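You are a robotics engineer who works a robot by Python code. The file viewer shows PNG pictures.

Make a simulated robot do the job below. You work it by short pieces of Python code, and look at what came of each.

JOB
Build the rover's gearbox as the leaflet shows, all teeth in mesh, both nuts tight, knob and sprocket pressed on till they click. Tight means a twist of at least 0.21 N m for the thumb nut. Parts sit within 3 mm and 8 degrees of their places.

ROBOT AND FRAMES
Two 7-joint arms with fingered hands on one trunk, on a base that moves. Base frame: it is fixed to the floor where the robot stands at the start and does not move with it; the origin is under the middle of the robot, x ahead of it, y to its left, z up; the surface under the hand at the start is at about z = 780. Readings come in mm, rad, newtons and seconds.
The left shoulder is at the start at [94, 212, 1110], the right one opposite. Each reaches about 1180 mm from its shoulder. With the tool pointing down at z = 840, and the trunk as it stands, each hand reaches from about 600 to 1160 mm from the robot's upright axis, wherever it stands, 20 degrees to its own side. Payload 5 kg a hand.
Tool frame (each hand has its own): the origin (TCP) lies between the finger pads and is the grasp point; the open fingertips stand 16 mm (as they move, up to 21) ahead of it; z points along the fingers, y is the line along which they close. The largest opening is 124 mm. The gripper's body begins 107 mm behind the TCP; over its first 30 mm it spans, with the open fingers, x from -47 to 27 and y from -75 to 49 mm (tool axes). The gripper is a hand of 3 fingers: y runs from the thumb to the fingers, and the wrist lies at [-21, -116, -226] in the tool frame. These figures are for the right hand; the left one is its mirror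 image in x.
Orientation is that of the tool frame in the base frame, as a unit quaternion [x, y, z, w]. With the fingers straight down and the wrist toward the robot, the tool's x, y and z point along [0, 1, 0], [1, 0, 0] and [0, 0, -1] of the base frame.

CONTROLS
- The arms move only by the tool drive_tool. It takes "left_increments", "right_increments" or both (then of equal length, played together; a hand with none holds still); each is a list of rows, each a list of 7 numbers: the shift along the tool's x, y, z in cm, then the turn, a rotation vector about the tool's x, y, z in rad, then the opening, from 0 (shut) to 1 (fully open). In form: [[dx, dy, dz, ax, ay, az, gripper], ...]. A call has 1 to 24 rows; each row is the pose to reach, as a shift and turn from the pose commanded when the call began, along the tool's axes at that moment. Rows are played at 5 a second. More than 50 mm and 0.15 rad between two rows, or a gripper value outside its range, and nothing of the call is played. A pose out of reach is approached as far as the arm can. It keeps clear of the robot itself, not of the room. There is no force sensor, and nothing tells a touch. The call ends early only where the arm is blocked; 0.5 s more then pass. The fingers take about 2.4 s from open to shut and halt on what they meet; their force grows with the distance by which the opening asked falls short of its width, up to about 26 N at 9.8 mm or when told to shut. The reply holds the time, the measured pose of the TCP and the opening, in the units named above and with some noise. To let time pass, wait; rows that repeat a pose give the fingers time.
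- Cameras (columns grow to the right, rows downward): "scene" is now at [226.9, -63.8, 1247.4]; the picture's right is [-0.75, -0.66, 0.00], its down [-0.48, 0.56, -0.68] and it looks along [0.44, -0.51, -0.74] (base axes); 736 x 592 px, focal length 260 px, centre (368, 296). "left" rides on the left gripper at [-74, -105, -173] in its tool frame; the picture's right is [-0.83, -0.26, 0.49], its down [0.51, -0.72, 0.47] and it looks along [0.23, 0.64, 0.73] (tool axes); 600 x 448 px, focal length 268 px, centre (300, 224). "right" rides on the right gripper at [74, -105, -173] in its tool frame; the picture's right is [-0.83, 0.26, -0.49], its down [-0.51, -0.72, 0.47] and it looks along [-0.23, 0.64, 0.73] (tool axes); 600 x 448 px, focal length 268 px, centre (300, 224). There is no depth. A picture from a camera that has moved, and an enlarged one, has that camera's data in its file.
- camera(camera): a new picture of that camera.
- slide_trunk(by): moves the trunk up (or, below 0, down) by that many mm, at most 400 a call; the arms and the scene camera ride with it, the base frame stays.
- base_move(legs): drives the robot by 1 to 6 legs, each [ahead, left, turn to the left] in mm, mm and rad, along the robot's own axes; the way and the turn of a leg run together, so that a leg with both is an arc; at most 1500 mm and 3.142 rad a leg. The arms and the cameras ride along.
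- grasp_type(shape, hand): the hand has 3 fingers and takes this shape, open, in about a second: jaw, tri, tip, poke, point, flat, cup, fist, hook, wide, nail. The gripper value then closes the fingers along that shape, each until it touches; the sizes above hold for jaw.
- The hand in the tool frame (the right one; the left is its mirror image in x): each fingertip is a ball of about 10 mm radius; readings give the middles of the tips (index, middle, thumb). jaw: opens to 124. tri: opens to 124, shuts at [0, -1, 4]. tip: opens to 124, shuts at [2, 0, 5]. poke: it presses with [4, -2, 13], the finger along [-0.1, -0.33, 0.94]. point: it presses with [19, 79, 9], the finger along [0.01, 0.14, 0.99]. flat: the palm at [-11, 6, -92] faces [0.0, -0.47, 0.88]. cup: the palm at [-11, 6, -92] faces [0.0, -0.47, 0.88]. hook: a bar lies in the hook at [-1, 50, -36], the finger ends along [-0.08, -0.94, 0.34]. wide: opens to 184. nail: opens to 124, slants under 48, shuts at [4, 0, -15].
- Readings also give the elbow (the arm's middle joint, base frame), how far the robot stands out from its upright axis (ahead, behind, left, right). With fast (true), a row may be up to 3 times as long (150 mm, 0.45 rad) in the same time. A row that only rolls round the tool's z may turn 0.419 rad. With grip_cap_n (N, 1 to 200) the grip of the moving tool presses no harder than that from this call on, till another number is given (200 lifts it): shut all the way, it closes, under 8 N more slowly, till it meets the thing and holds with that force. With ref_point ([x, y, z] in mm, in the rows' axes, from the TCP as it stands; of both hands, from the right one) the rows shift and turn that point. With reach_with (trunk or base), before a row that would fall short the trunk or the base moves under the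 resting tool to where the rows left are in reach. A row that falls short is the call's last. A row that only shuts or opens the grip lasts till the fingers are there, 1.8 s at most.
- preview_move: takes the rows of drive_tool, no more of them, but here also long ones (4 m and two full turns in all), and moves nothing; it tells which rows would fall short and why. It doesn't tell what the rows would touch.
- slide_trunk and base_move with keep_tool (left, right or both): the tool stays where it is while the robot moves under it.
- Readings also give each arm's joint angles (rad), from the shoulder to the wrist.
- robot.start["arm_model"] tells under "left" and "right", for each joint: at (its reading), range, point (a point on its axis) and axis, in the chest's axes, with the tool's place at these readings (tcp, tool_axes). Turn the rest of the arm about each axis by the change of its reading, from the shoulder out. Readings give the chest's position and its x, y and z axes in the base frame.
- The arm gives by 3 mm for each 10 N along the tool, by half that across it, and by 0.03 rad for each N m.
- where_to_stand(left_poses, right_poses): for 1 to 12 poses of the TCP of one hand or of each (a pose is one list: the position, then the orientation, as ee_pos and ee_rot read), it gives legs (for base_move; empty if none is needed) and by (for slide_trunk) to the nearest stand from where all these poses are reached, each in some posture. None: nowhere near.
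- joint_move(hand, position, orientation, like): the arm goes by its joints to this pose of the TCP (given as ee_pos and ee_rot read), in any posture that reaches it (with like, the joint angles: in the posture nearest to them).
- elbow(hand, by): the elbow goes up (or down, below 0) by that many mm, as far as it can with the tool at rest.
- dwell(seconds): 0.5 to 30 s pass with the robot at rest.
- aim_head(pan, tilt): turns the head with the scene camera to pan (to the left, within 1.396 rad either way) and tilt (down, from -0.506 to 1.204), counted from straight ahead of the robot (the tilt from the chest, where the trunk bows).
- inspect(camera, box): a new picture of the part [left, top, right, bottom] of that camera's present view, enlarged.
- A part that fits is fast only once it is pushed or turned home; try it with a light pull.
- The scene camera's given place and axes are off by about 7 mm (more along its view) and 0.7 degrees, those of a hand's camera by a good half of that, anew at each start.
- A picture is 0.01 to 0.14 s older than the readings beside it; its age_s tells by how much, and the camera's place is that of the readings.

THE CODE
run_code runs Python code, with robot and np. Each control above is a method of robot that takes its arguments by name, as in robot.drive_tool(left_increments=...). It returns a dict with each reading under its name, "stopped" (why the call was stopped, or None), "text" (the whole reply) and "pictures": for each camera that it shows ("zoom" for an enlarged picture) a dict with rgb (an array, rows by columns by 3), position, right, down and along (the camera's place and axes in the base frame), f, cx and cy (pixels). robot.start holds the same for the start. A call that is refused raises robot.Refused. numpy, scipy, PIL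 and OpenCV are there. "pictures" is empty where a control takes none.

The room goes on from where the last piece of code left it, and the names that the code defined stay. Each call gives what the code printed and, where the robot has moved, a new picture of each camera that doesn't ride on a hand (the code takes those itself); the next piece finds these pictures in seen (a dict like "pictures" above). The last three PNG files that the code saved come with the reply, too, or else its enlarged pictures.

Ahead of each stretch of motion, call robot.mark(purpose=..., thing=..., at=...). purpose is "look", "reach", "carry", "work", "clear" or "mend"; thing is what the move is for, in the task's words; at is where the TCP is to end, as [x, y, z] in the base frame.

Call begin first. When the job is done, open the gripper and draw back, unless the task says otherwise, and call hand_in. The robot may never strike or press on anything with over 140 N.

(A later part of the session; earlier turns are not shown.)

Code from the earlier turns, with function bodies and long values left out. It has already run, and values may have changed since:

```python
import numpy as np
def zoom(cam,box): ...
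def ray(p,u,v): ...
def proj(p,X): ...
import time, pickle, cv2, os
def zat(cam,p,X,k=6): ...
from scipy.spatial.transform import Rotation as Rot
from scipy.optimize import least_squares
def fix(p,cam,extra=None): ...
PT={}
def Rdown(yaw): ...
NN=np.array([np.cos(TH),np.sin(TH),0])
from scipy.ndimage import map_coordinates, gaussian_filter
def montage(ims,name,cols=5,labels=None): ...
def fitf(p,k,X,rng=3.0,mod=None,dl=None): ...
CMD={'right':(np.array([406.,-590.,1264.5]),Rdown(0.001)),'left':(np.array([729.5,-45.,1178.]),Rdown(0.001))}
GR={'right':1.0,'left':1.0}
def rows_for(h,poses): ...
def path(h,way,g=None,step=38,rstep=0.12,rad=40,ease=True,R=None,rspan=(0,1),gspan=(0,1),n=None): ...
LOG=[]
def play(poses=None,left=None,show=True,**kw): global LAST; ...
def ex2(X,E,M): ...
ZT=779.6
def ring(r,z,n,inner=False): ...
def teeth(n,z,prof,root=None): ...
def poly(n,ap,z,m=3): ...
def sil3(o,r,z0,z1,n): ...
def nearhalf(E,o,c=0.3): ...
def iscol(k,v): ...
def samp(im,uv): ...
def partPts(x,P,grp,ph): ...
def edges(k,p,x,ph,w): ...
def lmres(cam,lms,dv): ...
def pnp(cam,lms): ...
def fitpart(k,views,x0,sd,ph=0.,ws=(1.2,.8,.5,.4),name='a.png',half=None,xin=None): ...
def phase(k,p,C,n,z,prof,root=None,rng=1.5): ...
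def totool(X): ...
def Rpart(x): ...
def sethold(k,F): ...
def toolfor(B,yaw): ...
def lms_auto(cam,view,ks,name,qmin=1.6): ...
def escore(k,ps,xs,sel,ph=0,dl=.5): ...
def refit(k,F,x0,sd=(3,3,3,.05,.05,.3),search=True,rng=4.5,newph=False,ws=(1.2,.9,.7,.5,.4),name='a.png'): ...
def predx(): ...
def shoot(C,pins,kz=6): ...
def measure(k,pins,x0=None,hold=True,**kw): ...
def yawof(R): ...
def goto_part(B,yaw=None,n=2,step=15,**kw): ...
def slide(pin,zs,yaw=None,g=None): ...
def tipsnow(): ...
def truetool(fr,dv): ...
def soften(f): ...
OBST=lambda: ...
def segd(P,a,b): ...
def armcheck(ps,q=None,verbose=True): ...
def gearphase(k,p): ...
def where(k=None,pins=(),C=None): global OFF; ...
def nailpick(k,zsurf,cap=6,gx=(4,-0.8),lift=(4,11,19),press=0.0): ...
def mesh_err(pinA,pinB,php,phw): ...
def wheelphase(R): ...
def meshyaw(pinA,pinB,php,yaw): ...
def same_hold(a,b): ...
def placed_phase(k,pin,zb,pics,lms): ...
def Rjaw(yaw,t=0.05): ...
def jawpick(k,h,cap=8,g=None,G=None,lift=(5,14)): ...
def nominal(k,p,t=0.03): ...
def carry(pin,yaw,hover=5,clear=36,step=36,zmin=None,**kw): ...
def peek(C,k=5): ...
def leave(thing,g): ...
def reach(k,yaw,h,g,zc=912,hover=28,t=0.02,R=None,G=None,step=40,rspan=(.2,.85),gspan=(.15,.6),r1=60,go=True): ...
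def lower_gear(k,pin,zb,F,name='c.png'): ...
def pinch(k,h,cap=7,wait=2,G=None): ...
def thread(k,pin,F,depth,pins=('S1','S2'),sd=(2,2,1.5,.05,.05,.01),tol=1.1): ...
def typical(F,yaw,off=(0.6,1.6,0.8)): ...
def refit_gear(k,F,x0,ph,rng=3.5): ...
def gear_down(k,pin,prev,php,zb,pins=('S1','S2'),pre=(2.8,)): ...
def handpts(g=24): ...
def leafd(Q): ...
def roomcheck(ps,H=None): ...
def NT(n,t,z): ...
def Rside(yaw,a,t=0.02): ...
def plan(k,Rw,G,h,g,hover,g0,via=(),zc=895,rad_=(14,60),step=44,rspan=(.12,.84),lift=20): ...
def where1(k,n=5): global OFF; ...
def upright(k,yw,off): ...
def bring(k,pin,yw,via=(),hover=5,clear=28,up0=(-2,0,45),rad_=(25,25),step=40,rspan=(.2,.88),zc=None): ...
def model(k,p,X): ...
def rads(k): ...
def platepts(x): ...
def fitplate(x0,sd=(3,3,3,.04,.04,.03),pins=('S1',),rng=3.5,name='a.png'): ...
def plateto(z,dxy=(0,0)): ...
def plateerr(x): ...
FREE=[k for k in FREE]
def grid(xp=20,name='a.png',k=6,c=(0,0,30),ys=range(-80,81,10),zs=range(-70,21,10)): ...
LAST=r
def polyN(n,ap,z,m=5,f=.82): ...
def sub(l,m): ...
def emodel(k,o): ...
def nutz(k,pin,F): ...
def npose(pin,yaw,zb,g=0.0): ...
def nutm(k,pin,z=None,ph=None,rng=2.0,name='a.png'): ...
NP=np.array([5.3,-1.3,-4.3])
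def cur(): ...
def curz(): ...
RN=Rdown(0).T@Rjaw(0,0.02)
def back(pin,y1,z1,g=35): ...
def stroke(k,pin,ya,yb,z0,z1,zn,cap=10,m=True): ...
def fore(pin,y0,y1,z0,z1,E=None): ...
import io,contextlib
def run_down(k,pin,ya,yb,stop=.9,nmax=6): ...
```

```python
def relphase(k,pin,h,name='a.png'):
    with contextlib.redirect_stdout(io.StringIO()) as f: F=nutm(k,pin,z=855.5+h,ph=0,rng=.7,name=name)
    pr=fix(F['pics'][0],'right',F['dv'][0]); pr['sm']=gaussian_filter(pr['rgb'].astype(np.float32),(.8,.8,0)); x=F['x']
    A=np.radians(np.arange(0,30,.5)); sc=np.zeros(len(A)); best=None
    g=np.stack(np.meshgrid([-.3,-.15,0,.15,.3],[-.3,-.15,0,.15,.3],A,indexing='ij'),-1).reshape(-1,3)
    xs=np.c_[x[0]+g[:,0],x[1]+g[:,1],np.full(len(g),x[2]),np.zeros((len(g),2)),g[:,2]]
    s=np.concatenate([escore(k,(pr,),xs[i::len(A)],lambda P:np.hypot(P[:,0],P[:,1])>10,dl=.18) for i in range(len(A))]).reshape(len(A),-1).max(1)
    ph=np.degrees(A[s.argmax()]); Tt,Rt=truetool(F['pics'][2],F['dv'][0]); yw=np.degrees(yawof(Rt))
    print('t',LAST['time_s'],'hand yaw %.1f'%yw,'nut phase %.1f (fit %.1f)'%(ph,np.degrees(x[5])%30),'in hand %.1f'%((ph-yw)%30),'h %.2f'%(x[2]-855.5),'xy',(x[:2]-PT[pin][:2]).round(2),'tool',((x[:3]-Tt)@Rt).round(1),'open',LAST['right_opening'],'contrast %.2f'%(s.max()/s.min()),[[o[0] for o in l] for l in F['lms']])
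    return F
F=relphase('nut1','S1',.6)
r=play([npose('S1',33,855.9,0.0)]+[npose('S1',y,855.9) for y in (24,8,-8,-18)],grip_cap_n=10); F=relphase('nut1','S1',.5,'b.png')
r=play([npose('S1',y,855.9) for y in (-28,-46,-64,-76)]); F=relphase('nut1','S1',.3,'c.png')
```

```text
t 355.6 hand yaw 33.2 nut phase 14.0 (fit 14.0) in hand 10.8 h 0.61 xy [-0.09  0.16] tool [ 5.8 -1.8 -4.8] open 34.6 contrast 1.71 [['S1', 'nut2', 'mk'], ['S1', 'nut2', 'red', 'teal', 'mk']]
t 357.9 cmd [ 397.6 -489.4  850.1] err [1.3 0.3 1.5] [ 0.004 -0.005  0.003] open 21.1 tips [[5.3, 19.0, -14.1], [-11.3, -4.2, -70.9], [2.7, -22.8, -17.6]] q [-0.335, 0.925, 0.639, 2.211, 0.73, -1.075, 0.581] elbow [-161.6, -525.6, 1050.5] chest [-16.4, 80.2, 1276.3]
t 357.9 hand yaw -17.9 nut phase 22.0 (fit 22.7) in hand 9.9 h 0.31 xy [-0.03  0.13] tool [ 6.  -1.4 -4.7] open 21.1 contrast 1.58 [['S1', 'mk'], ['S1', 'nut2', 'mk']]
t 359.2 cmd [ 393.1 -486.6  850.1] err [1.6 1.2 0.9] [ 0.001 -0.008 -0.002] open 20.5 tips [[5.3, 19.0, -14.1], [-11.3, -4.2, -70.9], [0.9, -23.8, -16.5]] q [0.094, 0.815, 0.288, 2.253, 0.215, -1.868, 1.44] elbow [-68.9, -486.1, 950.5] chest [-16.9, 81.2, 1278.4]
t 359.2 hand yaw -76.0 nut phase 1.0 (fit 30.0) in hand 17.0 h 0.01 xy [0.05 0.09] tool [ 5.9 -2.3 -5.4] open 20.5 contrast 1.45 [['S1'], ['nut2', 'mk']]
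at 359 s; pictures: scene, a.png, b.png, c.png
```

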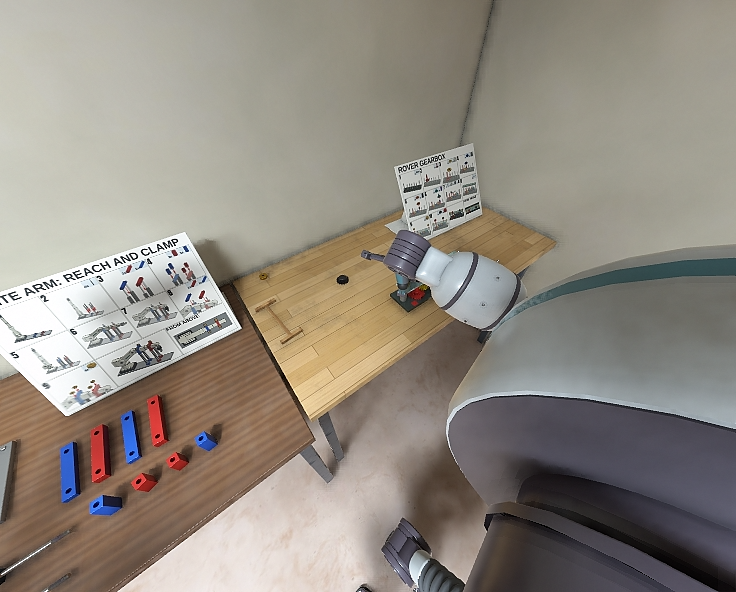

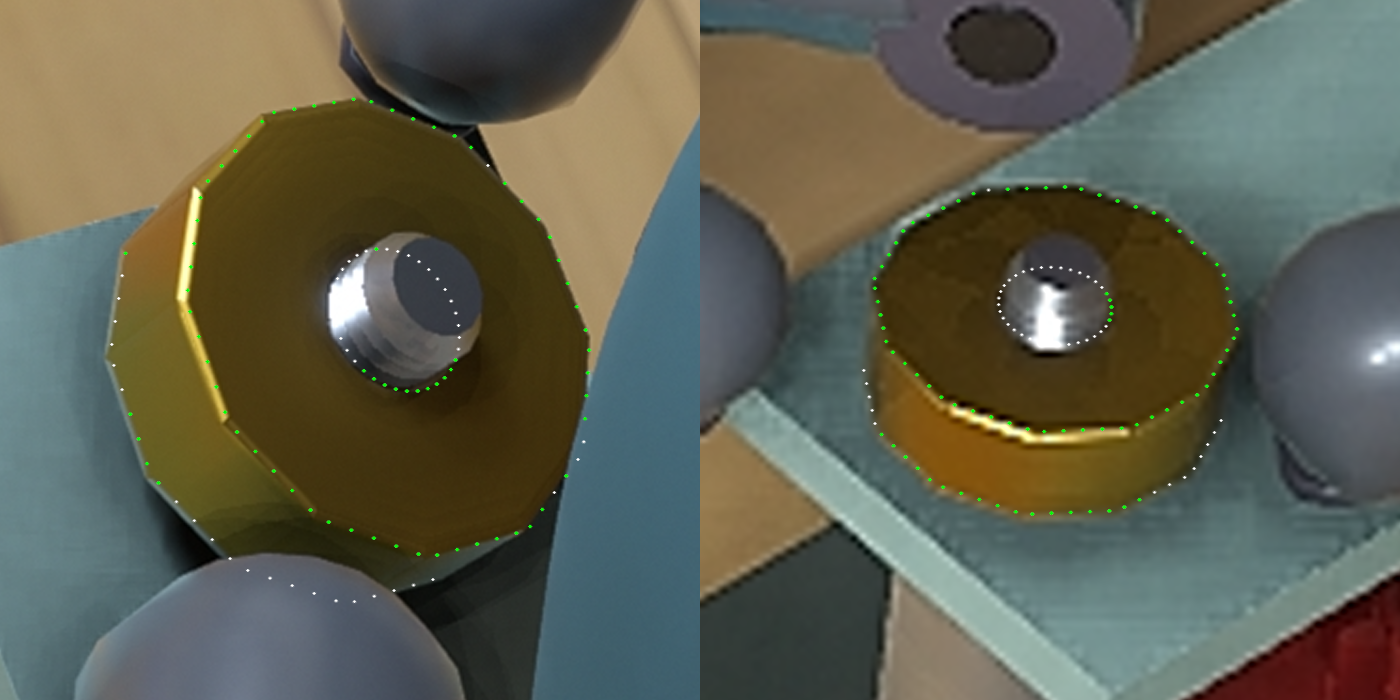

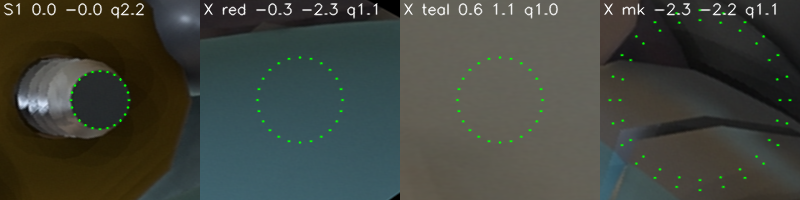

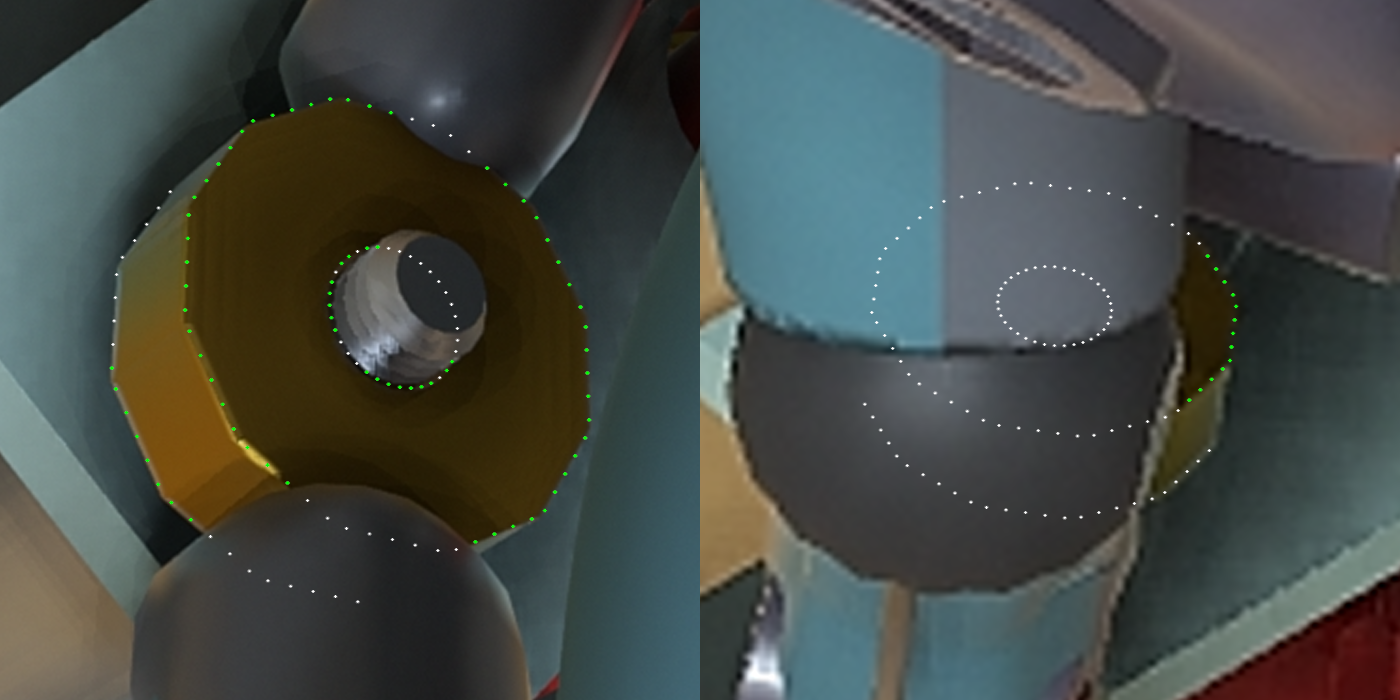

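```python
def basecheck():
    fs,ls=lms_auto('scene','tmpS',['S1','S2','red','teal','mk']+[k for k in FREE if k[:3]=='nut'],'b.png'); d=pnp('scene',ls); print('base check',d[1],d[0].round(4))
r=play(back('S1',25,855.9)); F=relphase('nut1','S1',.2)
r=play([npose('S1',25,855.9,0.0)]*2+[npose('S1',y,855.7) for y in (20,13,7)],grip_cap_n=200); F=relphase('nut1','S1',.2,'c.png'); basecheck()
```

```text
t 362.0 cmd [ 401.5 -488.1  850.1] err [1.4 1.3 0.5] [-0.001 -0.011  0.004] open 35.5 tips [[3.9, 27.9, -14.5], [-11.5, -2.9, -55.8], [3.1, -27.7, -16.2]] q [-0.496, 1.093, 0.733, 2.009, 1.485, -0.848, -0.456] elbow [-139.1, -565.3, 1127.4] chest [-16.4, 81.1, 1276.0]
t 362.0 hand yaw 25.3 nut phase 1.5 (fit 0.4) in hand 6.2 h 0.43 xy [-0.33  0.15] tool [ 5.8 -1.7 -5. ] open 35.5 contrast 1.50 [['S1', 'nut2', 'mk'], ['S1', 'nut2', 'red', 'teal', 'mk']]
t 364.5 cmd [ 400.  -489.   849.9] err [1.7 1.7 0.9] [ 0.002 -0.008  0.002] open 19.1 tips [[6.1, 18.5, -14.5], [-11.7, -3.7, -70.4], [0.4, -21.2, -16.5]] q [-0.501, 1.042, 0.74, 2.103, 1.159, -0.836, 0.03] elbow [-158.3, -556.3, 1114.5] chest [-15.6, 81.0, 1275.3]
t 364.5 hand yaw 7.3 nut phase 15.5 (fit 15.8) in hand 8.2 h 0.16 xy [-0.14  0.15] tool [ 5.6 -1.5 -4.8] open 19.1 contrast 1.44 [['S1', 'nut2', 'mk'], ['S1', 'nut2', 'mk']]
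base check {'S1': 0.2, 'mk': 0.3, 'nut2': 0.2} [ 0.0248 -0.034  -0.0045  0.0001  0.0001  0.    ]
at 365 s; pictures: scene, a.png, c.png, b.png
```

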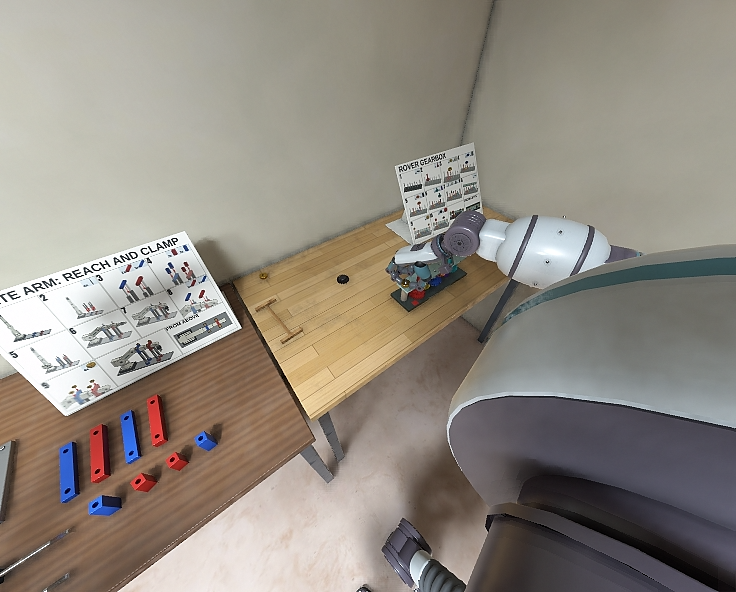

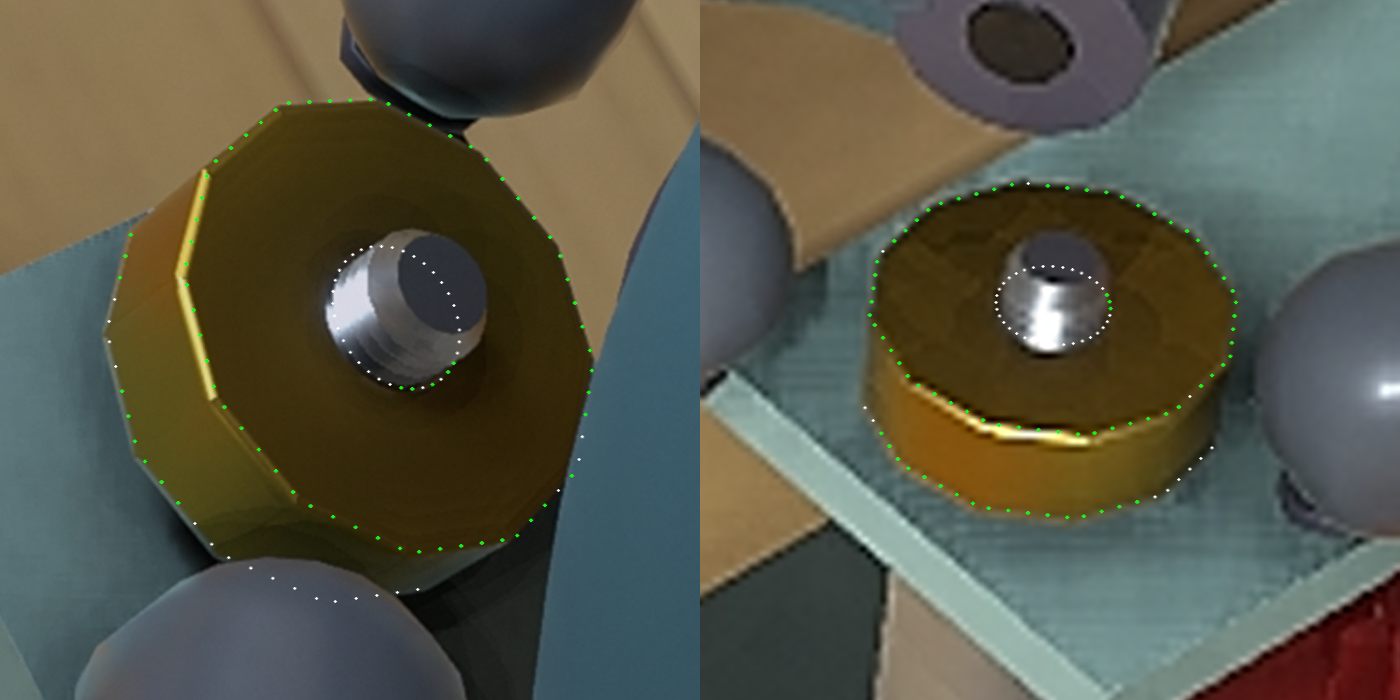

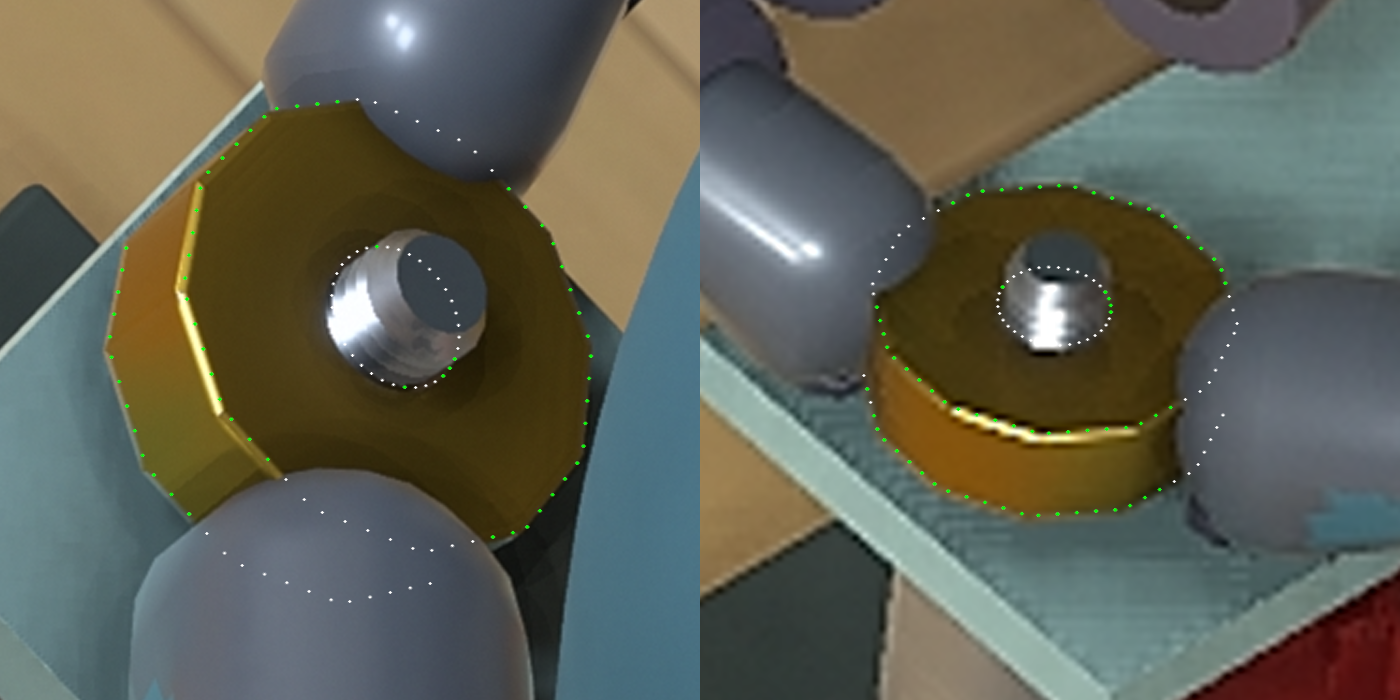

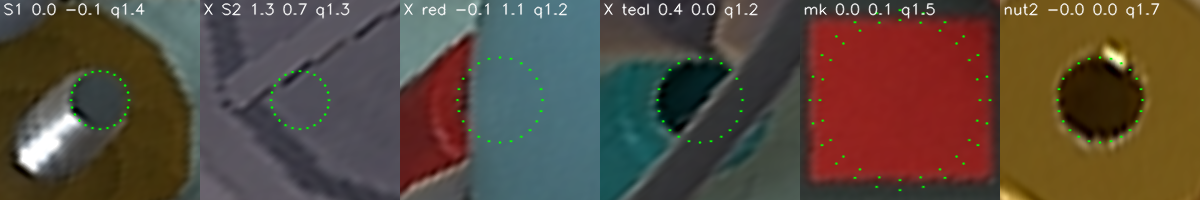

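```python
def mkcheck(F):
    p=fix(zat('scene',fix(F['pics'][3],'scene'),PT['mk']),'scene'); Y,q=fitf(p,'mk',PT['mk'],4.); print('   mark moved',(Y-PT['mk'])[:2].round(2),'q',round(q,2),'tips',LAST['right_fingertips']); return np.linalg.norm(Y-PT['mk'])
PH=[(7.3,15.5)]
def twist(k,pin,y,zb=855.7):
    y0=cur(); play([npose(pin,y0+(y-y0)*u,zb) for u in (.3,.7,1)],show=False); F=relphase(k,pin,.15,'c.png'); m=mkcheck(F); return F,m
for y in (-11,-29):
    F,m=twist('nut1','S1',y)
    if m>1: break
```

```text
t 365.6 hand yaw -10.7 nut phase 28.5 (fit 29.5) in hand 9.2 h 0.24 xy [-0.1   0.19] tool [ 5.5 -1.5 -4.7] open 19.1 contrast 1.71 [['S1', 'teal', 'mk'], ['S1', 'nut2', 'mk']]
   mark moved [-0.05  0.18] q 2.24 tips [[6.1, 18.5, -14.5], [-11.6, -2.5, -71.0], [0.4, -21.2, -16.5]]
t 366.7 hand yaw -28.7 nut phase 14.5 (fit 15.2) in hand 13.2 h 0.05 xy [-0.06  0.13] tool [ 5.5 -1.8 -5. ] open 19.4 contrast 1.89 [['S1', 'mk'], ['S1', 'nut2', 'mk']]
   mark moved [-0.07  0.01] q 2.23 tips [[6.1, 18.5, -14.5], [-11.6, -2.5, -71.0], [0.4, -21.2, -16.5]]
at 367 s; pictures: scene, b.png, c.png
```

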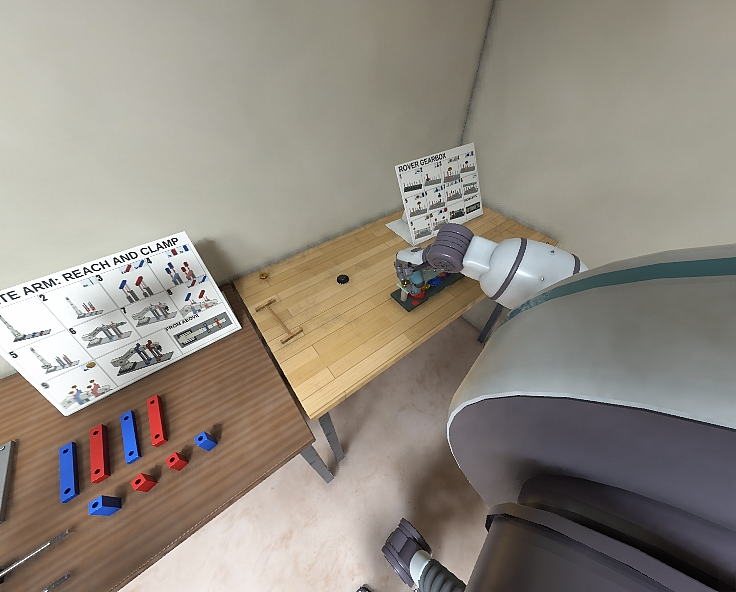

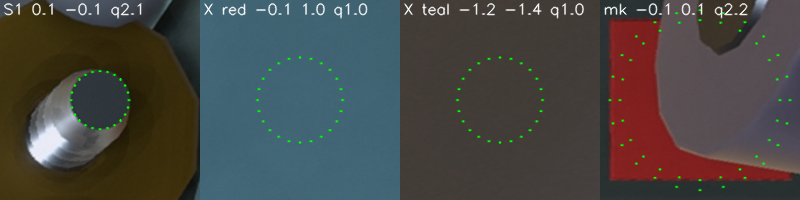

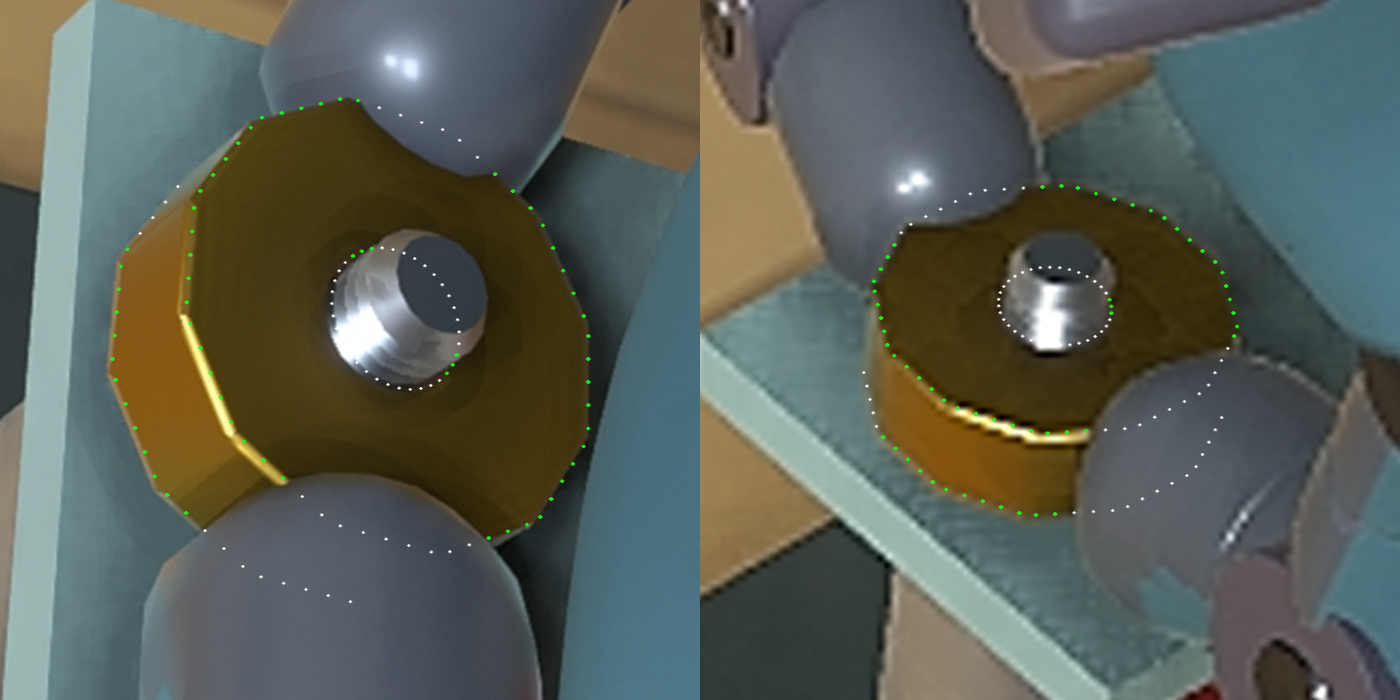

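```python
for y in (-47,-65):
    F,m=twist('nut1','S1',y)
    if m>1: break
```

```text
t 367.7 hand yaw -46.6 nut phase 15.5 (fit 15.0) in hand 2.1 h 0.11 xy [-0.23  0.05] tool [ 9.3 -1.6 -4.9] open 18.6 contrast 1.41 [['S1', 'mk'], ['S1', 'nut2', 'mk']]
   mark moved [-0.06  0.19] q 2.25 tips [[6.6, 16.9, -15.1], [-11.6, -2.5, -71.0], [1.0, -20.6, -17.0]]
t 368.8 hand yaw -64.8 nut phase 10.5 (fit 9.9) in hand 15.3 h 0.29 xy [-0.    0.16] tool [ 6.6 -1.6 -5.8] open 19.2 contrast 1.57 [['S1'], ['nut2', 'mk']]
   mark moved [-0.11  0.04] q 2.24 tips [[5.7, 18.0, -15.4], [-11.6, -2.5, -71.0], [4.7, -22.0, -17.4]]
at 369 s; pictures: scene, b.png, c.png
```

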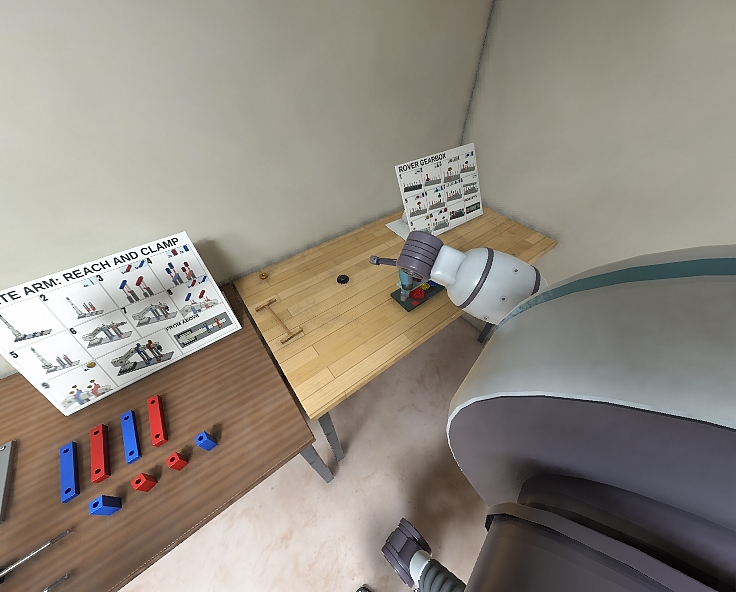

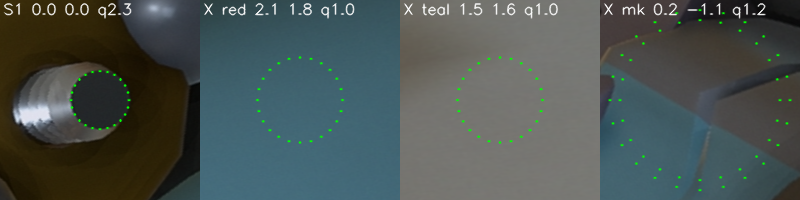

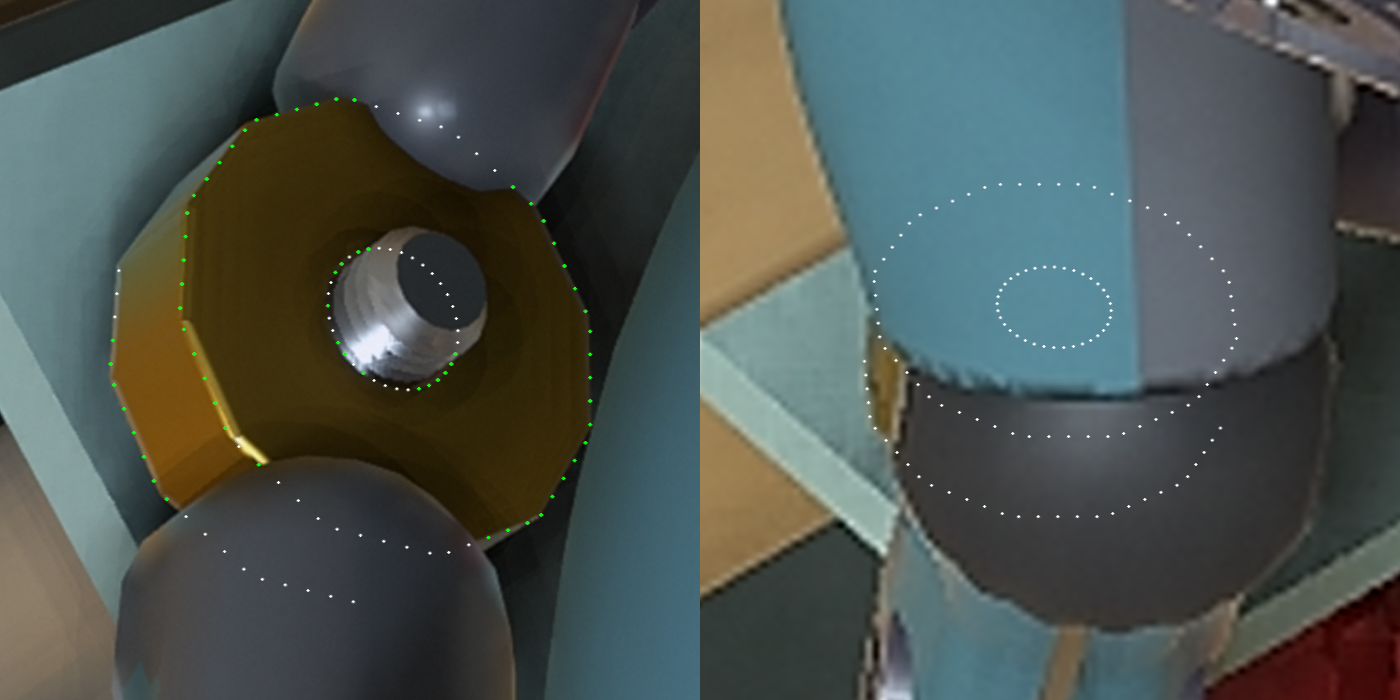

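```python
for t,(p,R),e,er in LOG[-9:]: print(t,round(np.degrees(yawof(R)),1),e.round(1),er.round(4))
def snap():
    f=robot.camera(camera='right')['pictures']['right']
    return [f]+[zoom('right',b) for b in ([0,0,300,224],[0,224,300,448],[150,112,450,336],[300,224,600,448],[300,0,600,224])]
A_=snap()
T,R=CMD['right']; robot.mark(purpose='clear',thing='thumb nut',at=(T+[0,0,50]).tolist()); r=play([(T,R,35/124)])
B_=snap(); montage([a['rgb'] for a in A_],'a.png',3); montage([a['rgb'] for a in B_],'b.png',3)
```

```text
355.6 33.0 [ 1.5  0.5 -0.2] [ 0.0009 -0.0033  0.0049]
357.9 -18.0 [1.3 0.3 1.5] [ 0.0038 -0.0049  0.0032]
359.2 -76.0 [1.6 1.2 0.9] [ 0.0008 -0.0075 -0.0018]
362.0 25.0 [1.4 1.3 0.5] [-0.0007 -0.0106  0.0045]
364.5 7.0 [1.7 1.7 0.9] [ 0.0021 -0.0082  0.0023]
365.6 -11.0 [-0.2  1.3  0.7] [0.0034 0.0012 0.0079]
366.7 -29.0 [1.8 1.2 0.6] [ 0.0047 -0.0016  0.0077]
367.7 -47.0 [-0.7 -2.7 -0. ] [ 0.0044 -0.0096  0.0077]
368.8 -65.0 [0.2 0.5 0.8] [ 0.0064 -0.0126  0.0033]
t 370.3 cmd [ 393.7 -487.4  849.9] err [ 0.1  2.1 -0.3] [ 0.003 -0.007  0.001] open 37.0 tips [[4.2, 27.7, -14.9], [-12.2, -3.8, -57.6], [3.3, -28.4, -16.4]] q [-0.021, 0.887, 0.349, 2.274, 0.304, -1.702, 1.365] elbow [-92.0, -511.7, 988.4] chest [-16.4, 80.7, 1275.3]
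at 370 s; pictures: scene, a.png, b.png
```

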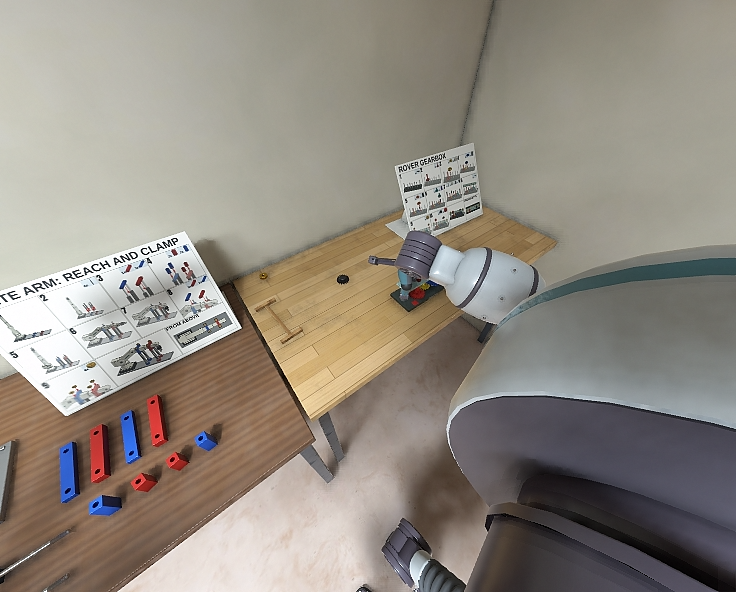

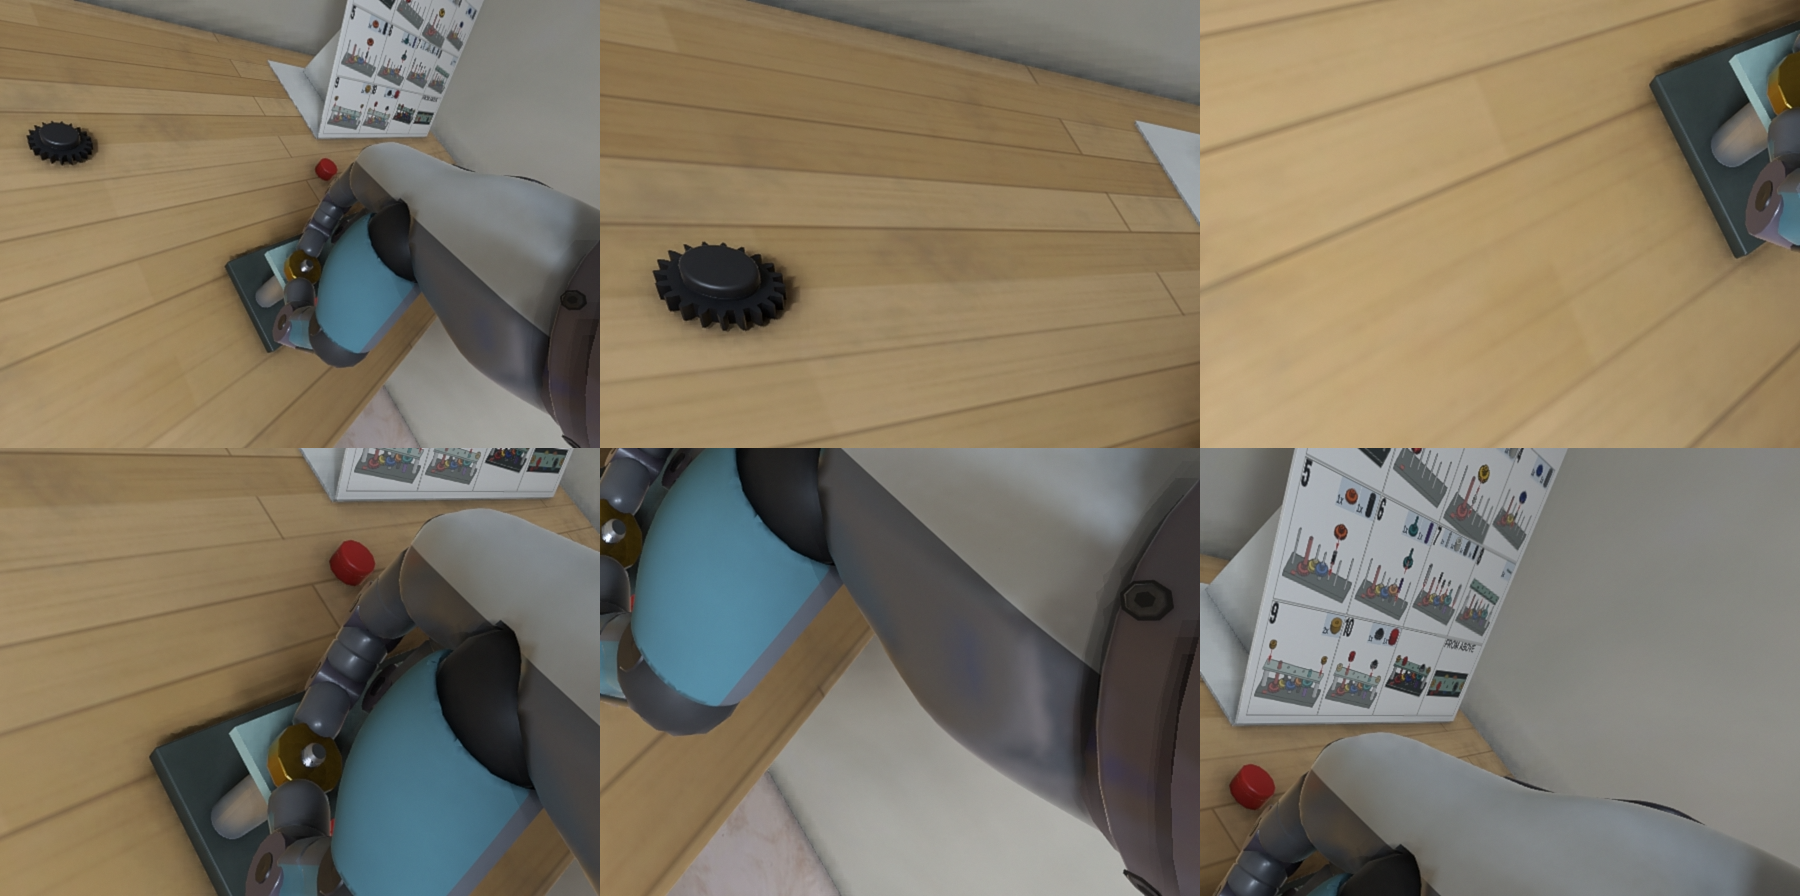

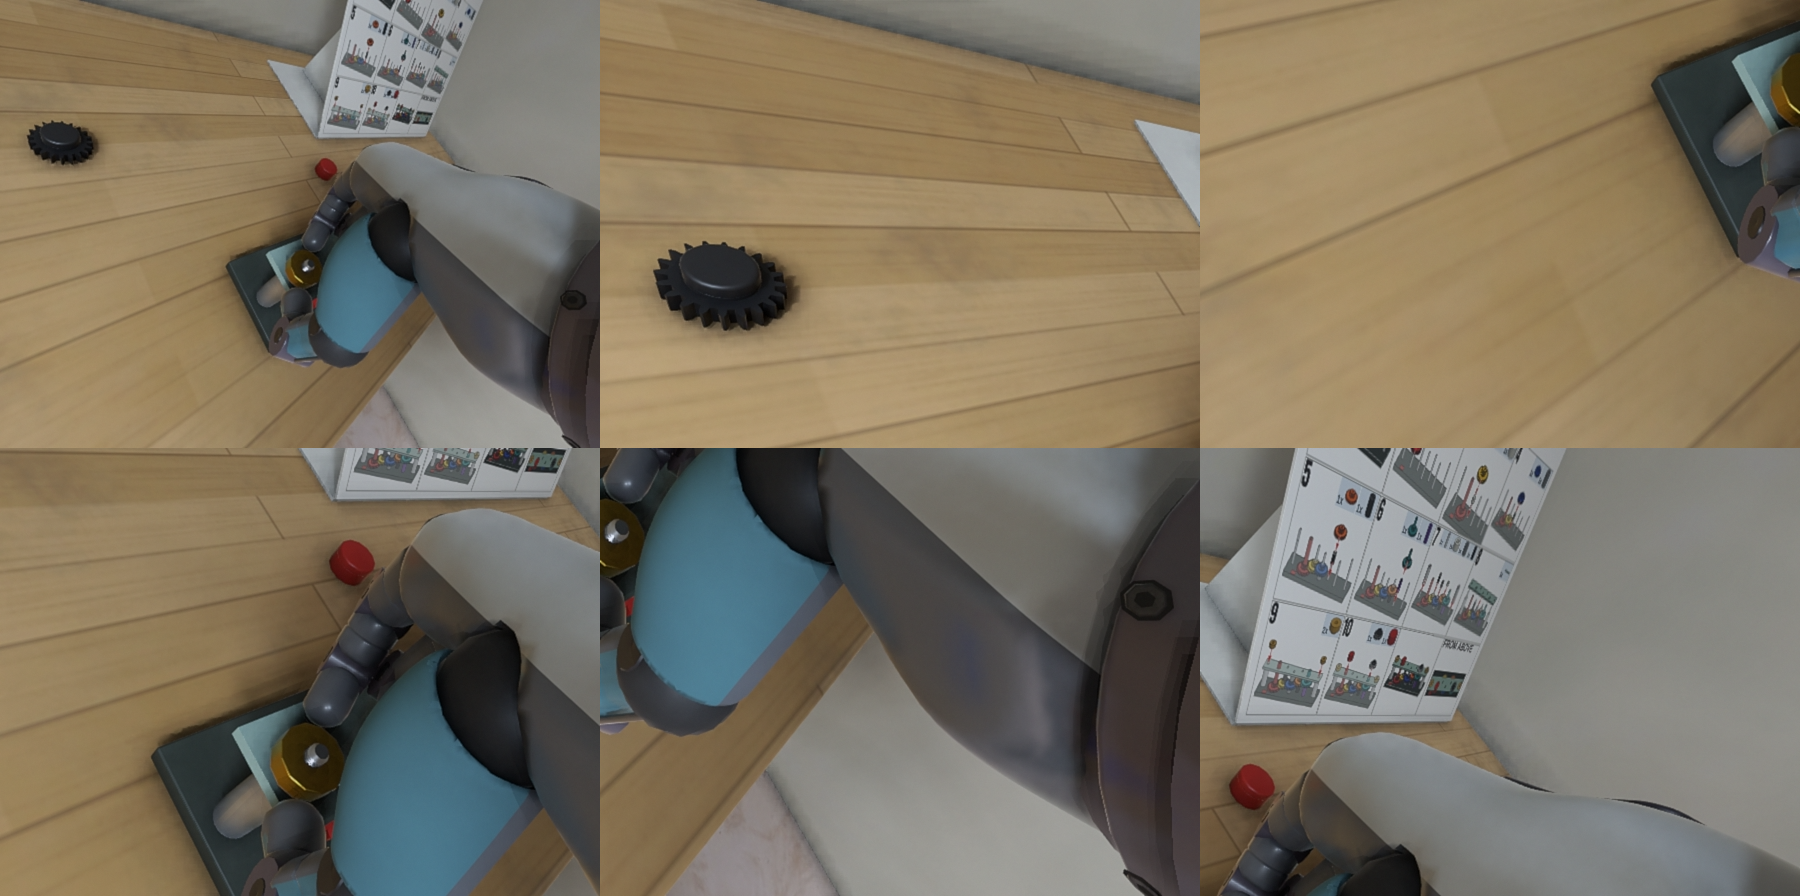

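```python
def spring(A_,B_,boxes,C):
    """camera motion between two picture sets; boxes: (index, l,t,r,b, surface)"""
    D=[]
    for i,l,t,r_,b,surf in boxes:
        a=cv2.cvtColor(A_[i]['rgb'],cv2.COLOR_RGB2GRAY); bb=cv2.cvtColor(B_[i]['rgb'],cv2.COLOR_RGB2GRAY); m=np.zeros_like(a); m[t:b,l:r_]=255
        P=cv2.goodFeaturesToTrack(a,40,.08,6,mask=m)
        Q,st,er=cv2.calcOpticalFlowPyrLK(a,bb,P,None,winSize=(17,17),maxLevel=2); p=fix(A_[i],'right')
        for u,v in zip(P[st[:,0]==1,0],Q[st[:,0]==1,0]):
            o,d=ray(p,u[0]+.5,u[1]+.5)
            if surf=='leaf': nrm=np.r_[270*NN[:2],-150]; X=o+d*((NT(690,0,780)-o)@nrm)/(d@nrm)
            else: X=o+d*(surf-o[2])/d[2]
            D.append((p,X,v+.5))
    def res(y):
        Q=Rot.from_rotvec(y[3:]).as_matrix(); return np.concatenate([proj(p,C+Q.T@(X-C-y[:3]))-v for p,X,v in D])/.15
    s=least_squares(res,np.zeros(6),x_scale=[1,1,1,.005,.005,.005],loss='cauchy'); sd=np.sqrt(np.diag(np.linalg.inv(s.jac.T@s.jac)))
    print('n',len(D),'shift',s.x[:3].round(2),'turn',s.x[3:].round(4),'sd',sd.round(4),'rms',np.median(abs(s.fun))*.15); return s.x
spring(A_,B_,[(1,45,235,200,335,790),(1,400,50,600,320,ZT),(5,60,20,280,270,'leaf'),(3,140,290,200,330,793),(3,225,268,245,295,855.5),(3,325,88,378,140,790),(3,300,292,330,322,872),(2,520,235,545,262,790)],np.r_[PT['S1'][:2],866])
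```

```text
n 104 shift [0.79 1.11 0.13] turn [-0.0029  0.004  -0.0035] sd [0.0319 0.026  0.0645 0.0001 0.0003 0.0001] rms 0.09964791720440759
at 370 s; pictures: none, as the robot has not moved
```

```python
NPn,RNn=NP.copy(),RN.copy()
T,R=CMD['right']
ps=[npose('S1',y,z,g/124) for y,z,g in ((-64,864,38),(-57,878,44),(-49,892,52),(-41,902,60))]
play(ps,show=False)
r=robot.grasp_type(shape='jaw',hand='right'); GR['right']=1.0; LAST=r
NP=np.array([-3.4,0.3,16.2]); RN=Rdown(0).T@Rjaw(0,0.02)
pe,Re,_=npose('S1',12,858.5)
robot.mark(purpose='reach',thing='thumb nut',at=npose('S1',12,855.6)[0].tolist())
ps=path('right',[pe+[0,0,16],pe],R=Re,g=38/124,rad=8,n=9,rspan=(0,.7),gspan=(0,.8)); armcheck(ps)
for p,R,g in ps: print(p.round(1),round(np.degrees(yawof(R))),round(g*124))
r=play(ps); F=relphase('nut1','S1',.15); peek(np.r_[PT['S1'][:2],866],4)
```

```text
arm clearance (75, 13) end elbow [-159. -549. 1096.] q [-0.44  1.01  0.77  2.12  1.24 -0.94 -0.1 ]
[ 395.6 -488.1  895.6] -38 120
[ 395.8 -487.   894.6] -34 114
[ 395.9 -485.7  893.5] -29 107
[ 396.1 -484.4  892. ] -23 98
[ 396.3 -483.2  890.3] -17 89
[ 396.4 -482.1  888.2] -10 80
[ 396.5 -481.4  886. ] -3 70
[ 396.6 -480.9  883.8] 4 61
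[ 396.6 -480.7  881.5] 10 51
[ 396.6 -480.7  879.3] 12 42
[ 396.6 -480.7  877.4] 12 38
[ 396.6 -480.7  875.6] 12 38
[ 396.6 -480.7  874.2] 12 38
[ 396.6 -480.7  873.2] 12 38
t 376.0 cmd [ 396.6 -480.7  873.2] err [1.5 1.4 0.2] [-0.    -0.004 -0.004] open 37.0 tips [[8.1, 26.7, 5.0], [-15.4, 29.2, 4.5], [0.1, -28.6, 2.9]] q [-0.433, 1.004, 0.761, 2.121, 1.23, -0.939, -0.096] elbow [-157.4, -547.5, 1096.2] chest [-15.8, 80.9, 1277.5]
t 376.0 hand yaw 11.8 nut phase 11.5 (fit 12.0) in hand 29.7 h 0.18 xy [-0.04  0.17] tool [-3.  -0.2 19.2] open 37.0 contrast 1.39 [['S1', 'nut2', 'mk'], ['S1', 'nut2', 'mk']]
at 376 s; pictures: scene, b.png, a.png, c.png
```

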